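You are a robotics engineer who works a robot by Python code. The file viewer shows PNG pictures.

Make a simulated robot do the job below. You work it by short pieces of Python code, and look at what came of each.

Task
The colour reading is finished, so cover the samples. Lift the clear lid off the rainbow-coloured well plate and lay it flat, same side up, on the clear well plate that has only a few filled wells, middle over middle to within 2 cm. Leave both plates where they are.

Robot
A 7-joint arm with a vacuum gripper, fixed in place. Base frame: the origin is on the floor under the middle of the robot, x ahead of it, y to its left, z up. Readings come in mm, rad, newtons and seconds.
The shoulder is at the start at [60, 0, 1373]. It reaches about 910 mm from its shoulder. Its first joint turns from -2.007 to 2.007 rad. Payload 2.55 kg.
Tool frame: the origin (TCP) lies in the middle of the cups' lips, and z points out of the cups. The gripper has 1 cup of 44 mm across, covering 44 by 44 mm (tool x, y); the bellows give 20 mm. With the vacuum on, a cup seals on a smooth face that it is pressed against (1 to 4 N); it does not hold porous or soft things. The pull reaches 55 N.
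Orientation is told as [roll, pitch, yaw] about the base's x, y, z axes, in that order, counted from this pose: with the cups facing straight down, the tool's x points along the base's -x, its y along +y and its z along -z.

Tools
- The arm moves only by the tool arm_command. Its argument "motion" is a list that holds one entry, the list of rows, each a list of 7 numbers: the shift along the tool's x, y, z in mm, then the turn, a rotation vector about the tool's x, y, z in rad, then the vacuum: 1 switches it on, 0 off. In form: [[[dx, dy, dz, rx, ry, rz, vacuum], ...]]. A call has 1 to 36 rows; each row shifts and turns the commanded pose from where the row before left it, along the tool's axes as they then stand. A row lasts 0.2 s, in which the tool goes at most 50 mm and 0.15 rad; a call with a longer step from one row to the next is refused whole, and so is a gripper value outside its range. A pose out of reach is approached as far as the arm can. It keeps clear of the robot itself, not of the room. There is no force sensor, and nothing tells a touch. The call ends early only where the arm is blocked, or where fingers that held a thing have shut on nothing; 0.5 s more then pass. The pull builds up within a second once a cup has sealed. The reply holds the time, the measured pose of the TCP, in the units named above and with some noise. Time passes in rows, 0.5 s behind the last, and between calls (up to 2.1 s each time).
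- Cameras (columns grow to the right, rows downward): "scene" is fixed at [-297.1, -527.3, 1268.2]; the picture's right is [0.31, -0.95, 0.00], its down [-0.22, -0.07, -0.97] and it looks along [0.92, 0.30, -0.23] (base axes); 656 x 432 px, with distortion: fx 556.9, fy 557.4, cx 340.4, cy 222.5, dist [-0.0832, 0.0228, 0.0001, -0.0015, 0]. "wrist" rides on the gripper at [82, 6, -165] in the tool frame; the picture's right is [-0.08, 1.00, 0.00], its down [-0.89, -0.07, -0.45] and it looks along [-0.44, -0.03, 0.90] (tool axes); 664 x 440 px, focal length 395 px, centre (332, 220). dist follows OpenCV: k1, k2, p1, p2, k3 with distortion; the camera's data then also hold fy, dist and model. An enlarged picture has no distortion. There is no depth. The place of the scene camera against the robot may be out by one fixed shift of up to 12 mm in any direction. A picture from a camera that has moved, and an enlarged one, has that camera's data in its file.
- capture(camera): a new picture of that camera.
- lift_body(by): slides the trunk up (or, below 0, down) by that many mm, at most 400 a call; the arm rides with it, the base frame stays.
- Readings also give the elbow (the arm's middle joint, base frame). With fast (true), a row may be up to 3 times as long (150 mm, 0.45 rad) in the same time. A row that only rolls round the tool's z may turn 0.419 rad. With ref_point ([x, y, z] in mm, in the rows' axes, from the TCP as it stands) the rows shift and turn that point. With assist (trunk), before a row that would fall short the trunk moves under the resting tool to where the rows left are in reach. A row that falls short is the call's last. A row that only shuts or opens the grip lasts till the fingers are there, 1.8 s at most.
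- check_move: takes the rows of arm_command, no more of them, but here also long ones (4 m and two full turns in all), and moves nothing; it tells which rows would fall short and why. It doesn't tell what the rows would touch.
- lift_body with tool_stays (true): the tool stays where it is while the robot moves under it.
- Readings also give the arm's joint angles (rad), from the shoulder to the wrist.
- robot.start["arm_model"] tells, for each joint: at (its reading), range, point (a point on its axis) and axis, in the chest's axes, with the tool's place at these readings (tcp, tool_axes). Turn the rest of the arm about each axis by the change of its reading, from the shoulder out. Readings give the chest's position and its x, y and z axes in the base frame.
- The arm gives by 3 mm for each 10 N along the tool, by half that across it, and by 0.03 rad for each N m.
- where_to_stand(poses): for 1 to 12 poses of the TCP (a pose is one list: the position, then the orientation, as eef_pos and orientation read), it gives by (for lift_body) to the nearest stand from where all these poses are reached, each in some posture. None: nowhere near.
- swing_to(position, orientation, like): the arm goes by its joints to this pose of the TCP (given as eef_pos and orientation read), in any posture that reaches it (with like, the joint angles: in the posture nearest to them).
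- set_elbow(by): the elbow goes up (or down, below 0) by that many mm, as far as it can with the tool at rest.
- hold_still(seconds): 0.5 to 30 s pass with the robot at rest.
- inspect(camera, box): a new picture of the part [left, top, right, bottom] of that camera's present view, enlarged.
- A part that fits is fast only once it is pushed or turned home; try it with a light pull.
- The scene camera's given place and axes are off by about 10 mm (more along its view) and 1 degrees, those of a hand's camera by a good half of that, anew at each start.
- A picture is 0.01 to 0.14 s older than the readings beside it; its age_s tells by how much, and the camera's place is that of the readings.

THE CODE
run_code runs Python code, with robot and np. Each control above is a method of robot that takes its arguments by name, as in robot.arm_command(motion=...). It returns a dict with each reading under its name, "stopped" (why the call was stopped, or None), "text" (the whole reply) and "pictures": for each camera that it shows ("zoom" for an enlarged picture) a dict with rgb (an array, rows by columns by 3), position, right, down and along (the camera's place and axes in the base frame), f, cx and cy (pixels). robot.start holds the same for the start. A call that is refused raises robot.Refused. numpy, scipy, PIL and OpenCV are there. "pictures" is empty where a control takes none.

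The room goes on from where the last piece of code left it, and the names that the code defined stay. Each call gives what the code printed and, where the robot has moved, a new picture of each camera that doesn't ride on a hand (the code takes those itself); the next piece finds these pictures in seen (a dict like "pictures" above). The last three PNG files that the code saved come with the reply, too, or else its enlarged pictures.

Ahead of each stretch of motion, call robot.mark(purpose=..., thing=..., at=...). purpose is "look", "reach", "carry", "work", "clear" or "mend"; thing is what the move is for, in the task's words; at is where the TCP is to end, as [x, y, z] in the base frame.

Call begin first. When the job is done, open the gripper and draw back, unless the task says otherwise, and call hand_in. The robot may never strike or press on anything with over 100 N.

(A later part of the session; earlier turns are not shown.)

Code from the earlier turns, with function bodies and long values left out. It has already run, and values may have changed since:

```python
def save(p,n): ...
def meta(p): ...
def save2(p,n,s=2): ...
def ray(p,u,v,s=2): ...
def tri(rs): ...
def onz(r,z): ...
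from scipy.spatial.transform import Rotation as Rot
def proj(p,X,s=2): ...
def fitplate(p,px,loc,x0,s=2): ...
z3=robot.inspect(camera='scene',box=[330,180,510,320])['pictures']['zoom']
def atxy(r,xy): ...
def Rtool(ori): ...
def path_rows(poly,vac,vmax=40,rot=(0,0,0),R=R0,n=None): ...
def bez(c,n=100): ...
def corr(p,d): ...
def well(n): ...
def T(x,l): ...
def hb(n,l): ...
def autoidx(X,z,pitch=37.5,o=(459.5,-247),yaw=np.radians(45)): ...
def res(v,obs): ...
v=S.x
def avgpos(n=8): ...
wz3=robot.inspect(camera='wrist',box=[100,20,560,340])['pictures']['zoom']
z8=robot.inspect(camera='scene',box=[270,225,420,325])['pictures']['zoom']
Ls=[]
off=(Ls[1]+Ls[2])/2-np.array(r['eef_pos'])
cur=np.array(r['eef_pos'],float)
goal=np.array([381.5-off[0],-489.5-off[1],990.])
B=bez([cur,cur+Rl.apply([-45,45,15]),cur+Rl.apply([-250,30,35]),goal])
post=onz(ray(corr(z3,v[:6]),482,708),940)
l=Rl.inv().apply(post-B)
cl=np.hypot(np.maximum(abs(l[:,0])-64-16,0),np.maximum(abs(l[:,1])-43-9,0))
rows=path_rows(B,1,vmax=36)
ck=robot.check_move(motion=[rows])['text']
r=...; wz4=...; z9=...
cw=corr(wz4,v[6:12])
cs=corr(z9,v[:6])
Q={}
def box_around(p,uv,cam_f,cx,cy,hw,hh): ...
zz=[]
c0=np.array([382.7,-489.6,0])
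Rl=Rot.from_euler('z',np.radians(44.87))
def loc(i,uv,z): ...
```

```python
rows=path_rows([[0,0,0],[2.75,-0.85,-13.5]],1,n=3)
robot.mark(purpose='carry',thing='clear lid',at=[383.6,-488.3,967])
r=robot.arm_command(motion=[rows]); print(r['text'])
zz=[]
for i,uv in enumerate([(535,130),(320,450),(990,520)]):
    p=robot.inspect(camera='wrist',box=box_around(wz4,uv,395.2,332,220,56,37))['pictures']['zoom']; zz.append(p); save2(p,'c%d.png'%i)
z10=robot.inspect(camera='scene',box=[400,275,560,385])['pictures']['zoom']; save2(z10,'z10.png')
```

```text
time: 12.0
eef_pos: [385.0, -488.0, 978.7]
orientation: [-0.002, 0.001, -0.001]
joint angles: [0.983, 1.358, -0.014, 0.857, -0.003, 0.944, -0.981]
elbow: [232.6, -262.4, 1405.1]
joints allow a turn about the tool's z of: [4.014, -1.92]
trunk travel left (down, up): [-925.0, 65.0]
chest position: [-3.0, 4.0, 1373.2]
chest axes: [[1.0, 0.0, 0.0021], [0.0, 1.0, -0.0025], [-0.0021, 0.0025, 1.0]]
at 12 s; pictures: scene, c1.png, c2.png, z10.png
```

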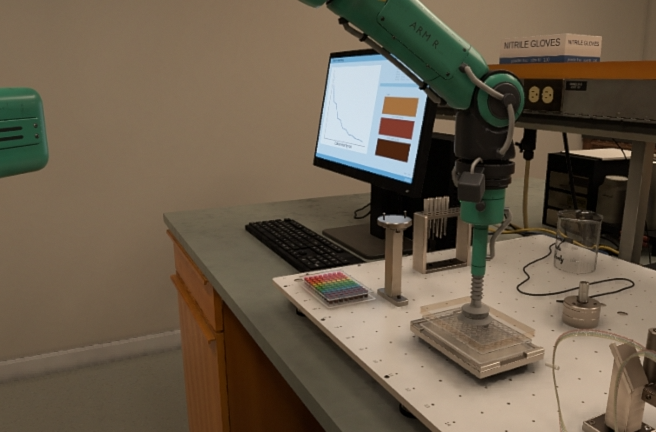

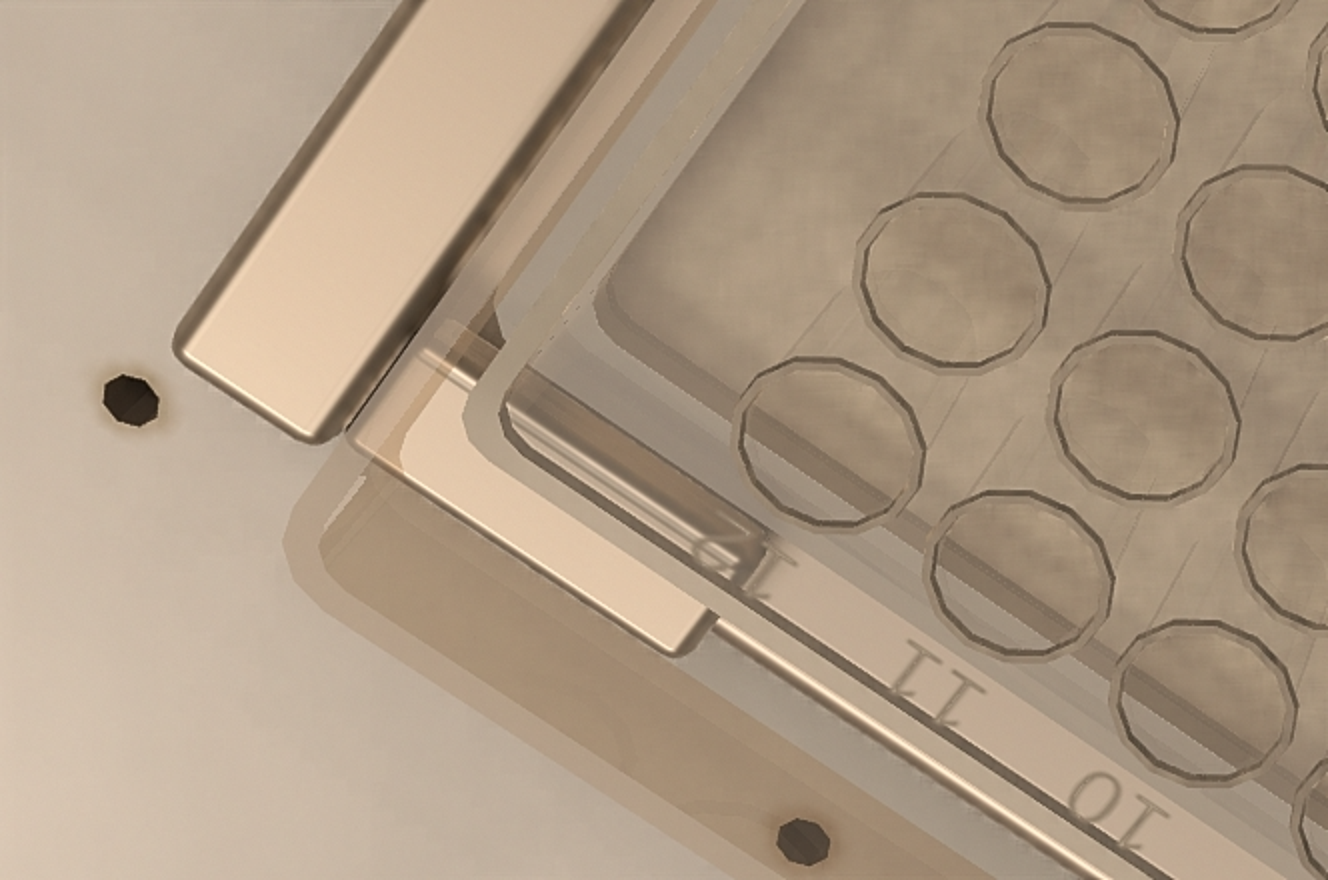

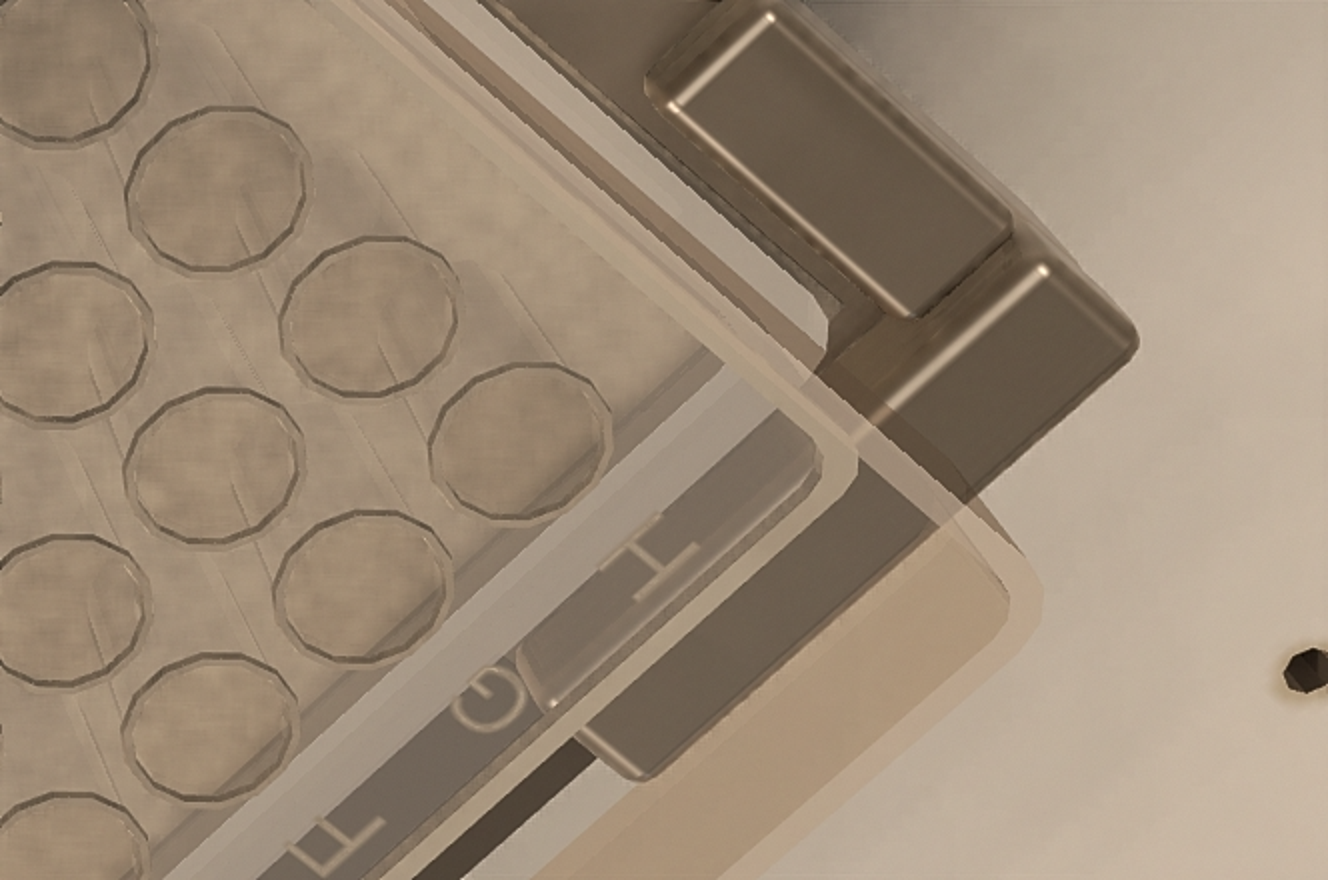

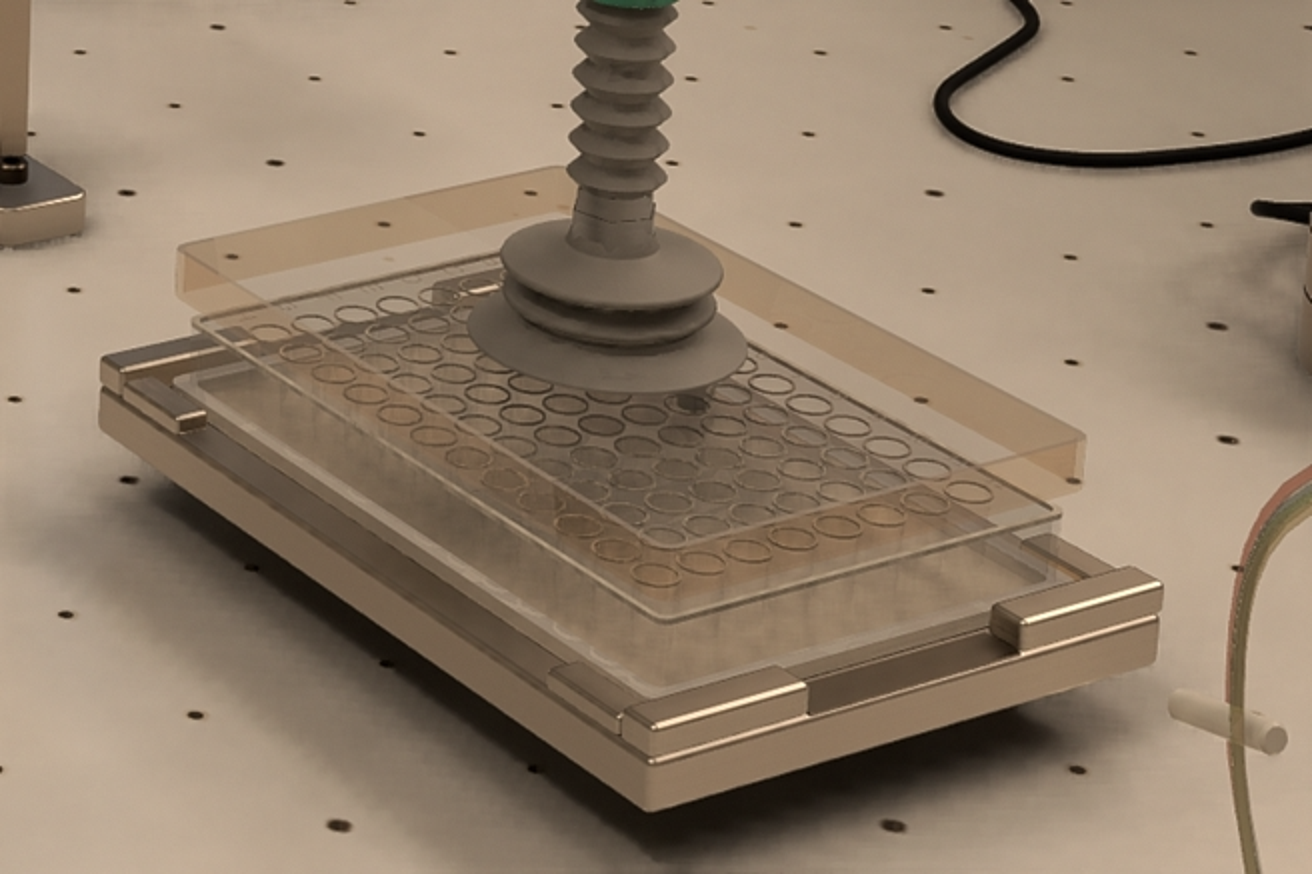

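```python
cs=corr(z10,v[:6]); Q2={}
for k,i,a,b in [('A12',1,(829,442),(969,492)),('H1',2,(521,443),(269,332)),('lA12',1,(283,555),(1087,436)),('lH1',2,(1044,602),(175,246)),('pA12',1,(463,430),(1063,512)),('pH1',2,(858,467),(190,320))]:
    Q2[k],e=tri([ray(corr(zz[i],v[6:12]),*a),ray(cs,*b)]); print(k,Q2[k],np.array(e))
for p in('','p','l'): print(p,(Q2[p+'A12']+Q2[p+'H1'])/2,np.linalg.norm(Q2[p+'A12']-Q2[p+'H1']))
zp=(Q2['A12'][2]+Q2['H1'][2])/2; zl=(Q2['lA12'][2]+Q2['lH1'][2])/2
for nm,z,L in [('p12',zp,[(1,(470,392)),(1,(755,0))]),('p1',zp,[(2,(842,497)),(2,(412,880))]),
 ('pH',zp,[(2,(845,432))]),('pA',zp,[(1,(495,468)),(1,(1095,880))]),
 ('l12',zl,[(1,(395,365)),(1,(295,508))]),('l1',zl,[(2,(1020,650)),(2,(720,880))]),
 ('lH',zl,[(2,(780,340)),(2,(1025,555))]),('lA',zl,[(1,(325,610)),(1,(735,880))])]:
    print(nm,[loc(i,uv,z).round(2).tolist() for i,uv in L])
```

```text
A12 [ 372.457 -546.916  964.841] [0.205 0.205]
H1 [ 398.561 -431.673  964.999] [0.221 0.221]
lA12 [ 369.823 -563.461  978.124] [0.194 0.194]
lH1 [ 400.757 -414.435  977.746] [0.149 0.149]
pA12 [ 370.588 -561.241  964.581] [0.435 0.435]
pH1 [ 401.552 -417.276  964.07 ] [0.009 0.009]
 [ 385.509 -489.295  964.92 ] 118.16187059711906
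p [ 386.07  -489.258  964.325] 147.25901087771706
l [ 385.29  -488.948  977.935] 152.20261249785602
p12 [[-59.96, -40.84], [-59.91, -19.57]]
p1 [[64.39, 36.68], [64.38, 11.83]]
pH [[62.12, 38.81]]
pA [[-57.5, -43.1], [-28.45, -43.55]]
l12 [[-62.02, -34.12], [-61.96, -41.58]]
l1 [[66.52, 38.43], [65.46, 23.51]]
lH [[48.63, 41.44], [63.31, 41.36]]
lA [[-58.99, -44.6], [-40.95, -44.74]]
at 12 s; pictures: none, as the robot has not moved
```

```python
rows=path_rows([[0,0,0],[0.3,-0.3,-2.5],[0.3,-0.3,-12.0]],1,n=5)
robot.mark(purpose='carry',thing='clear lid',at=[384.5,-488.5,966.5])
r=robot.arm_command(motion=[rows]); print(r['text'])
wz5=robot.inspect(camera='wrist',box=[100,20,560,370])['pictures']['zoom']; save2(wz5,'wz5.png')
z11=robot.inspect(camera='scene',box=[400,275,560,385])['pictures']['zoom']; save2(z11,'z11.png')
```

```text
time: 13.1
eef_pos: [385.0, -490.3, 967.2]
orientation: [-0.001, 0.003, -0.001]
joint angles: [0.983, 1.396, -0.017, 0.824, -0.003, 0.944, -0.981]
elbow: [237.0, -260.9, 1397.4]
joints allow a turn about the tool's z of: [4.014, -1.92]
trunk travel left (down, up): [-925.0, 65.0]
chest position: [-3.0, 4.1, 1373.3]
chest axes: [[1.0, 0.0, 0.0021], [0.0, 1.0, -0.0026], [-0.0021, 0.0026, 1.0]]
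at 13 s; pictures: scene, wz5.png, z11.png
```

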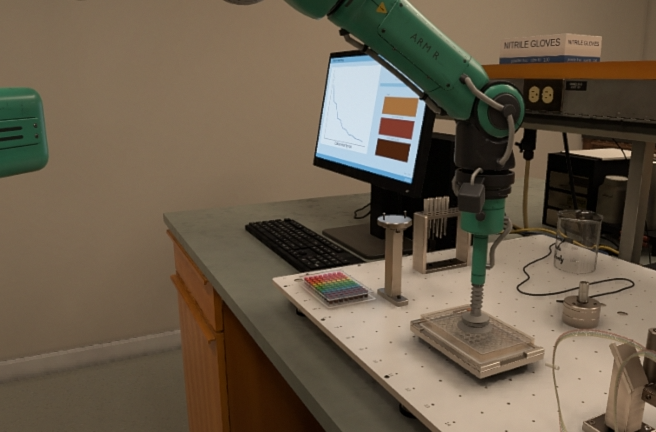

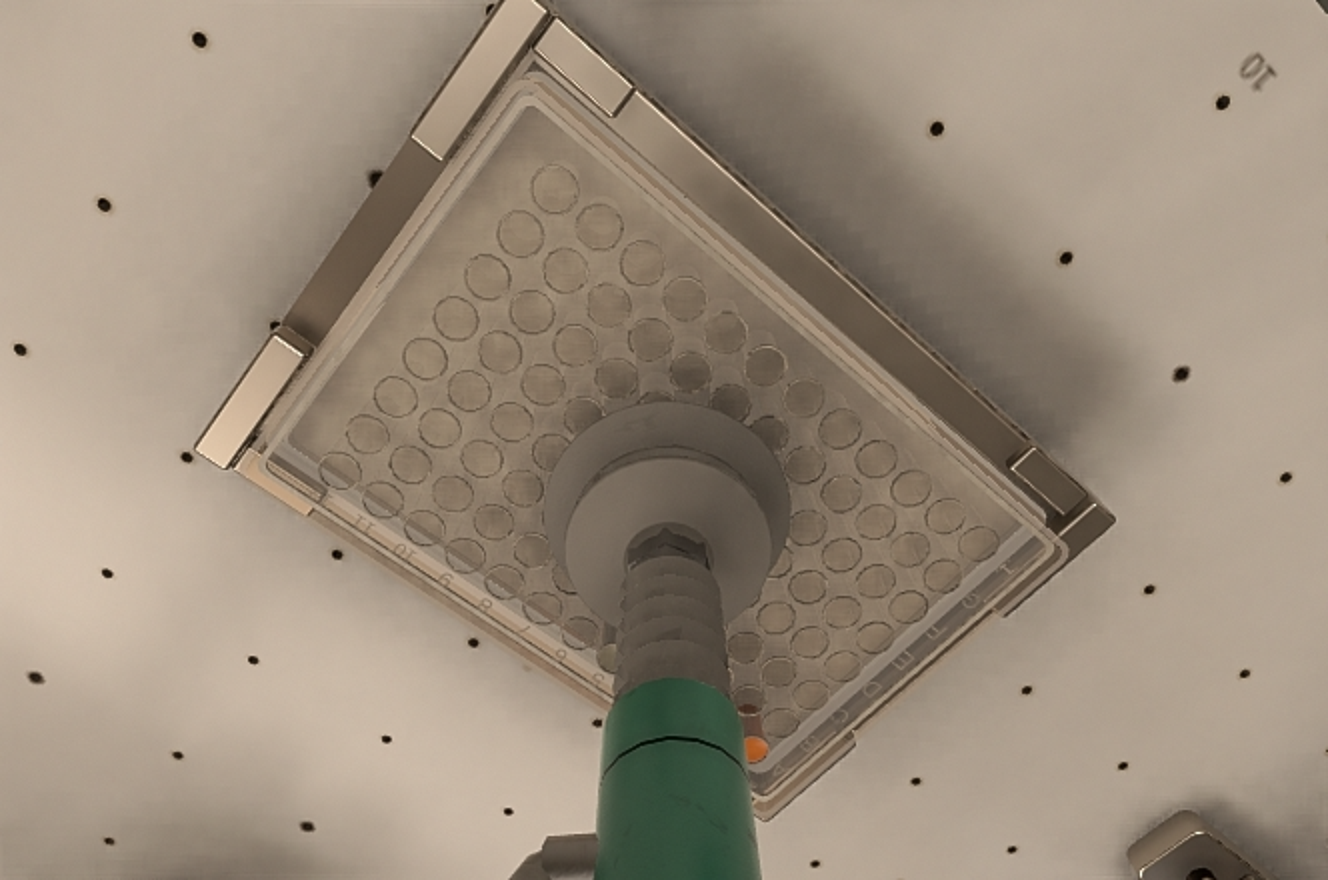

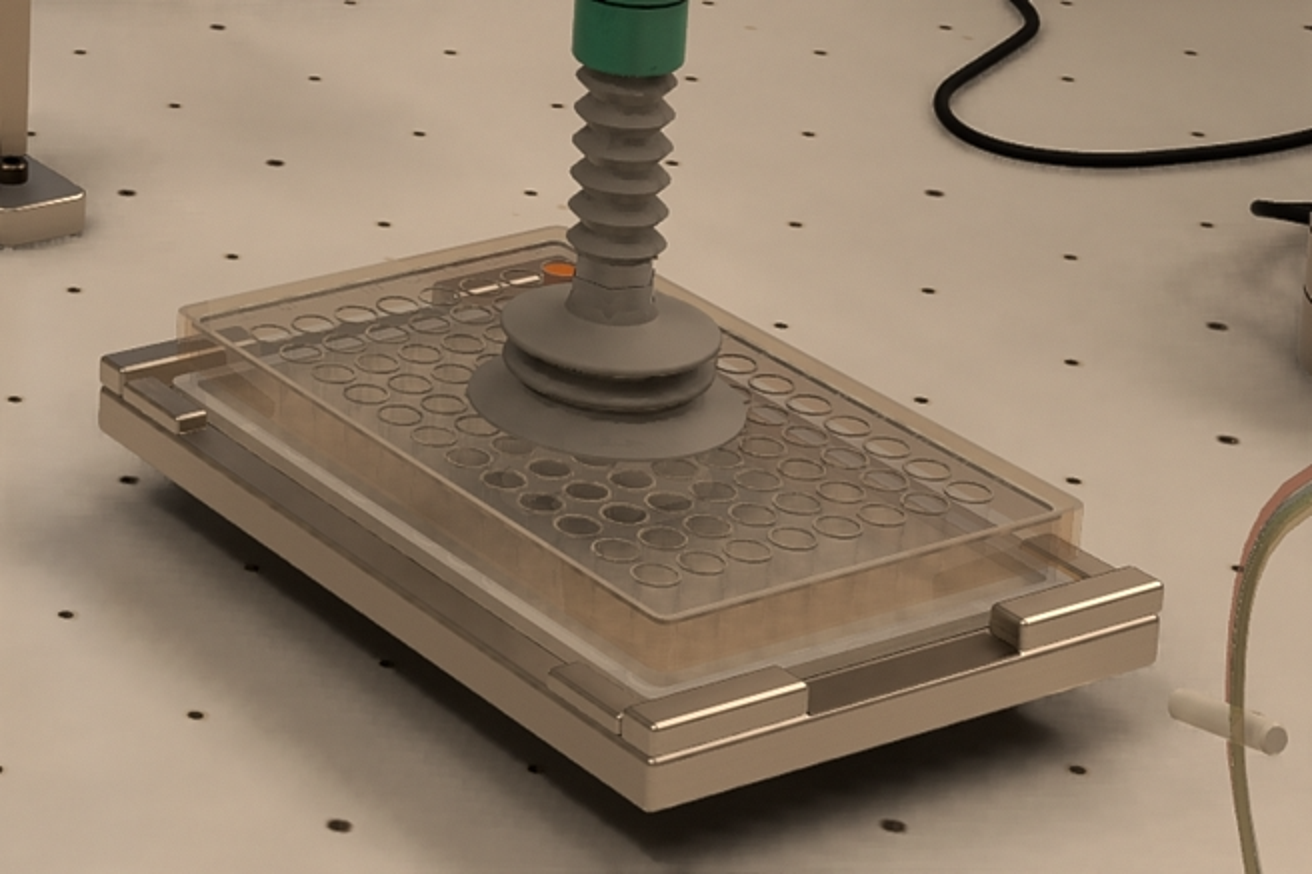

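```python
cur=np.array(r['eef_pos'],float); goal=np.array([345,-415,1090.])
rows=[[0,0,0.4,0,0,0,0]]+[[0,0,0,0,0,0,0]]*3+path_rows(bez([cur,cur+[0,0,50],cur+[0,0,85],goal]),0,vmax=30)
ck=robot.check_move(motion=[rows])['text']; print(len(rows),ck)
if 'would fall short' not in ck:
    robot.mark(purpose='clear',thing='clear lid',at=goal.tolist())
    r=robot.arm_command(motion=[rows]); print(r['text'])
    w6=robot.capture(camera='wrist')['pictures']['wrist']; save2(w6,'w6.png')
    z12=robot.inspect(camera='scene',box=[400,275,560,385])['pictures']['zoom']; save2(z12,'z12.png')
    z13=robot.inspect(camera='scene',box=[270,225,420,325])['pictures']['zoom']; save2(z13,'z13.png')
```

```text
13 every row is in reach
time: 17.1
eef_pos: [345.6, -413.6, 1086.4]
orientation: [-0.001, 0.003, -0.001]
joint angles: [0.967, 0.756, 0.134, 1.464, -0.003, 0.787, -0.963]
elbow: [200.5, -206.1, 1557.0]
joints allow a turn about the tool's z of: [3.84, -1.92]
trunk travel left (down, up): [-925.0, 65.0]
chest position: [1.0, 0.1, 1372.8]
chest axes: [[1.0, 0.0, -0.0005], [0.0, 1.0, 0.0006], [0.0005, -0.0006, 1.0]]
at 17 s; pictures: scene, w6.png, z12.png, z13.png
```

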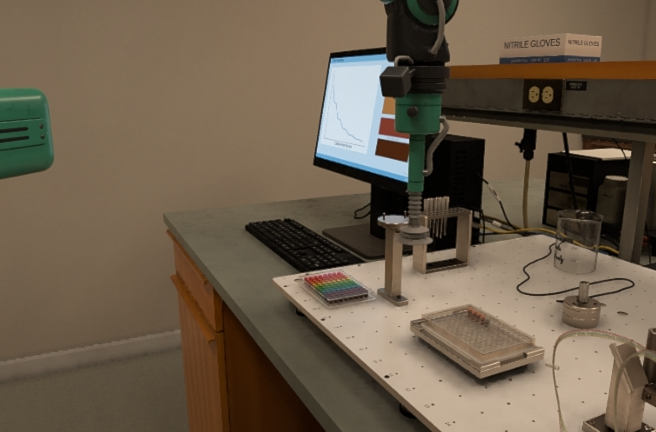

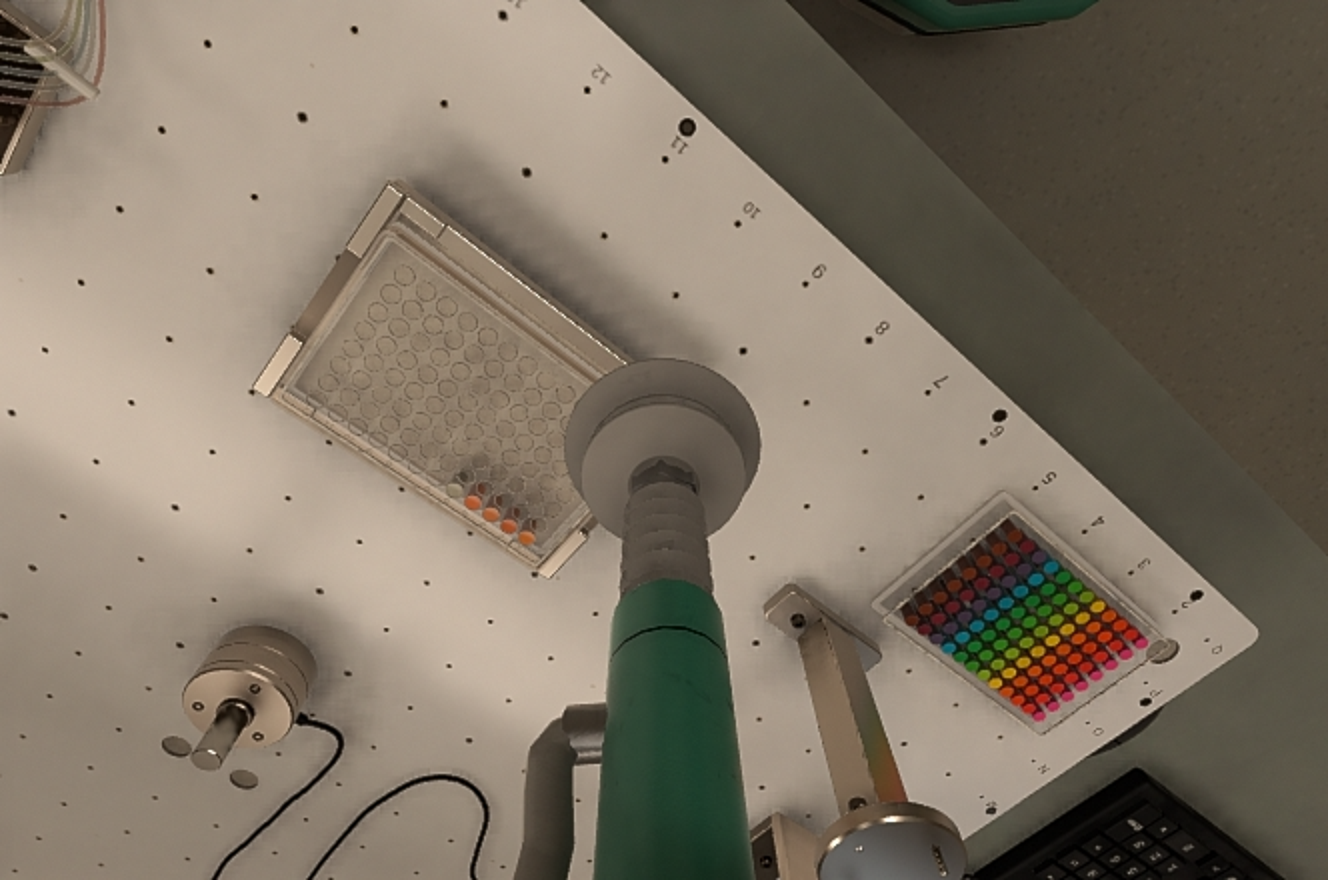

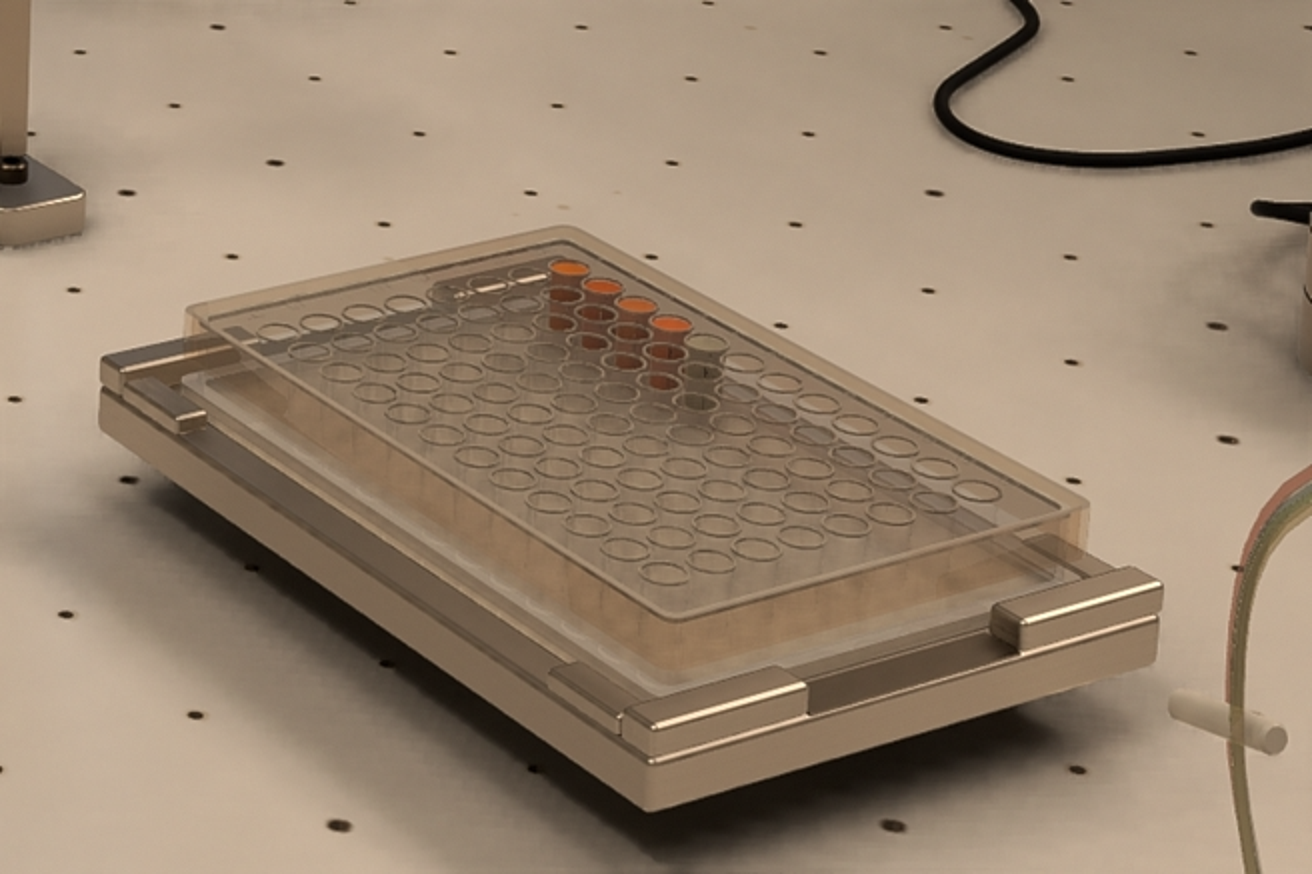

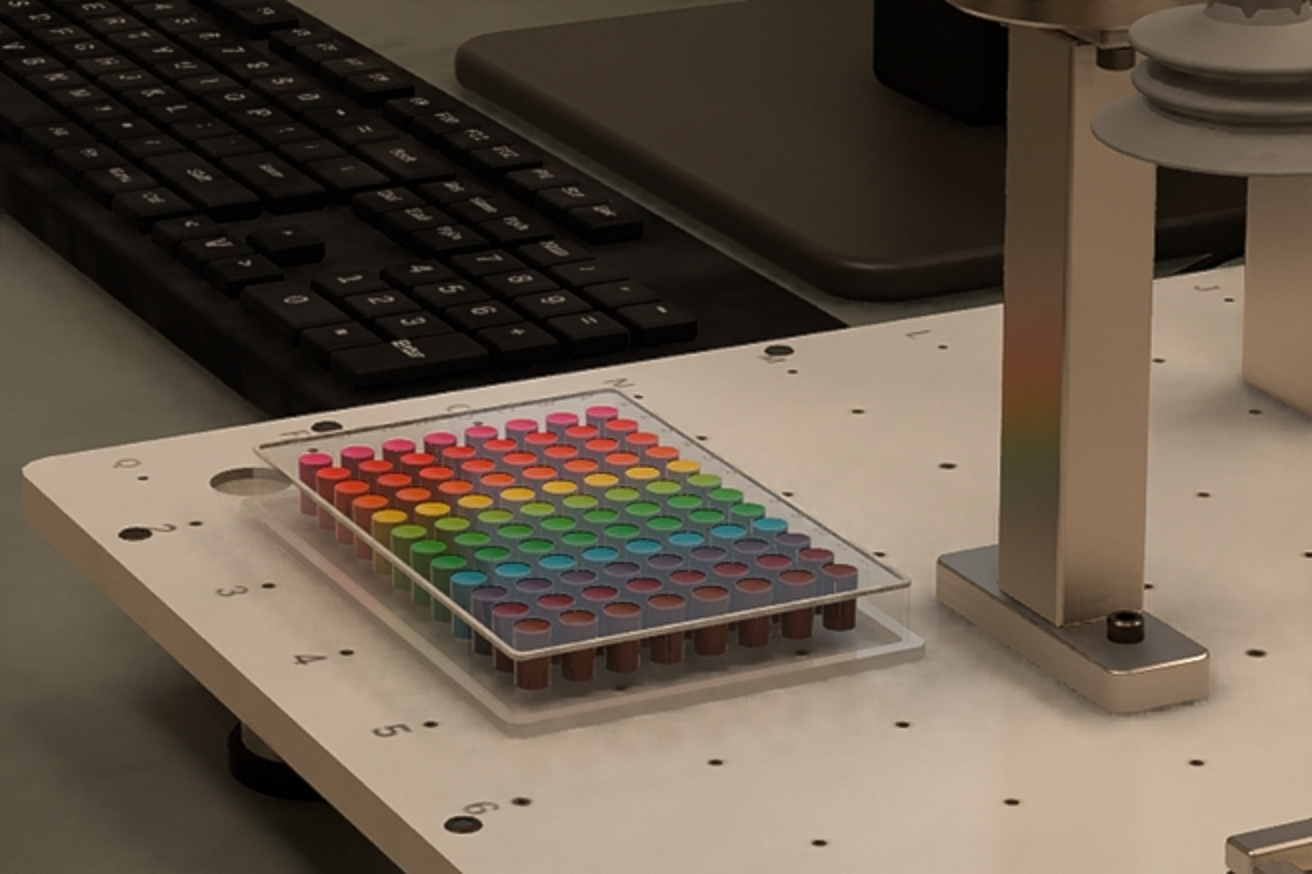

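Request:
hand_in()

```text
Handed in.
```

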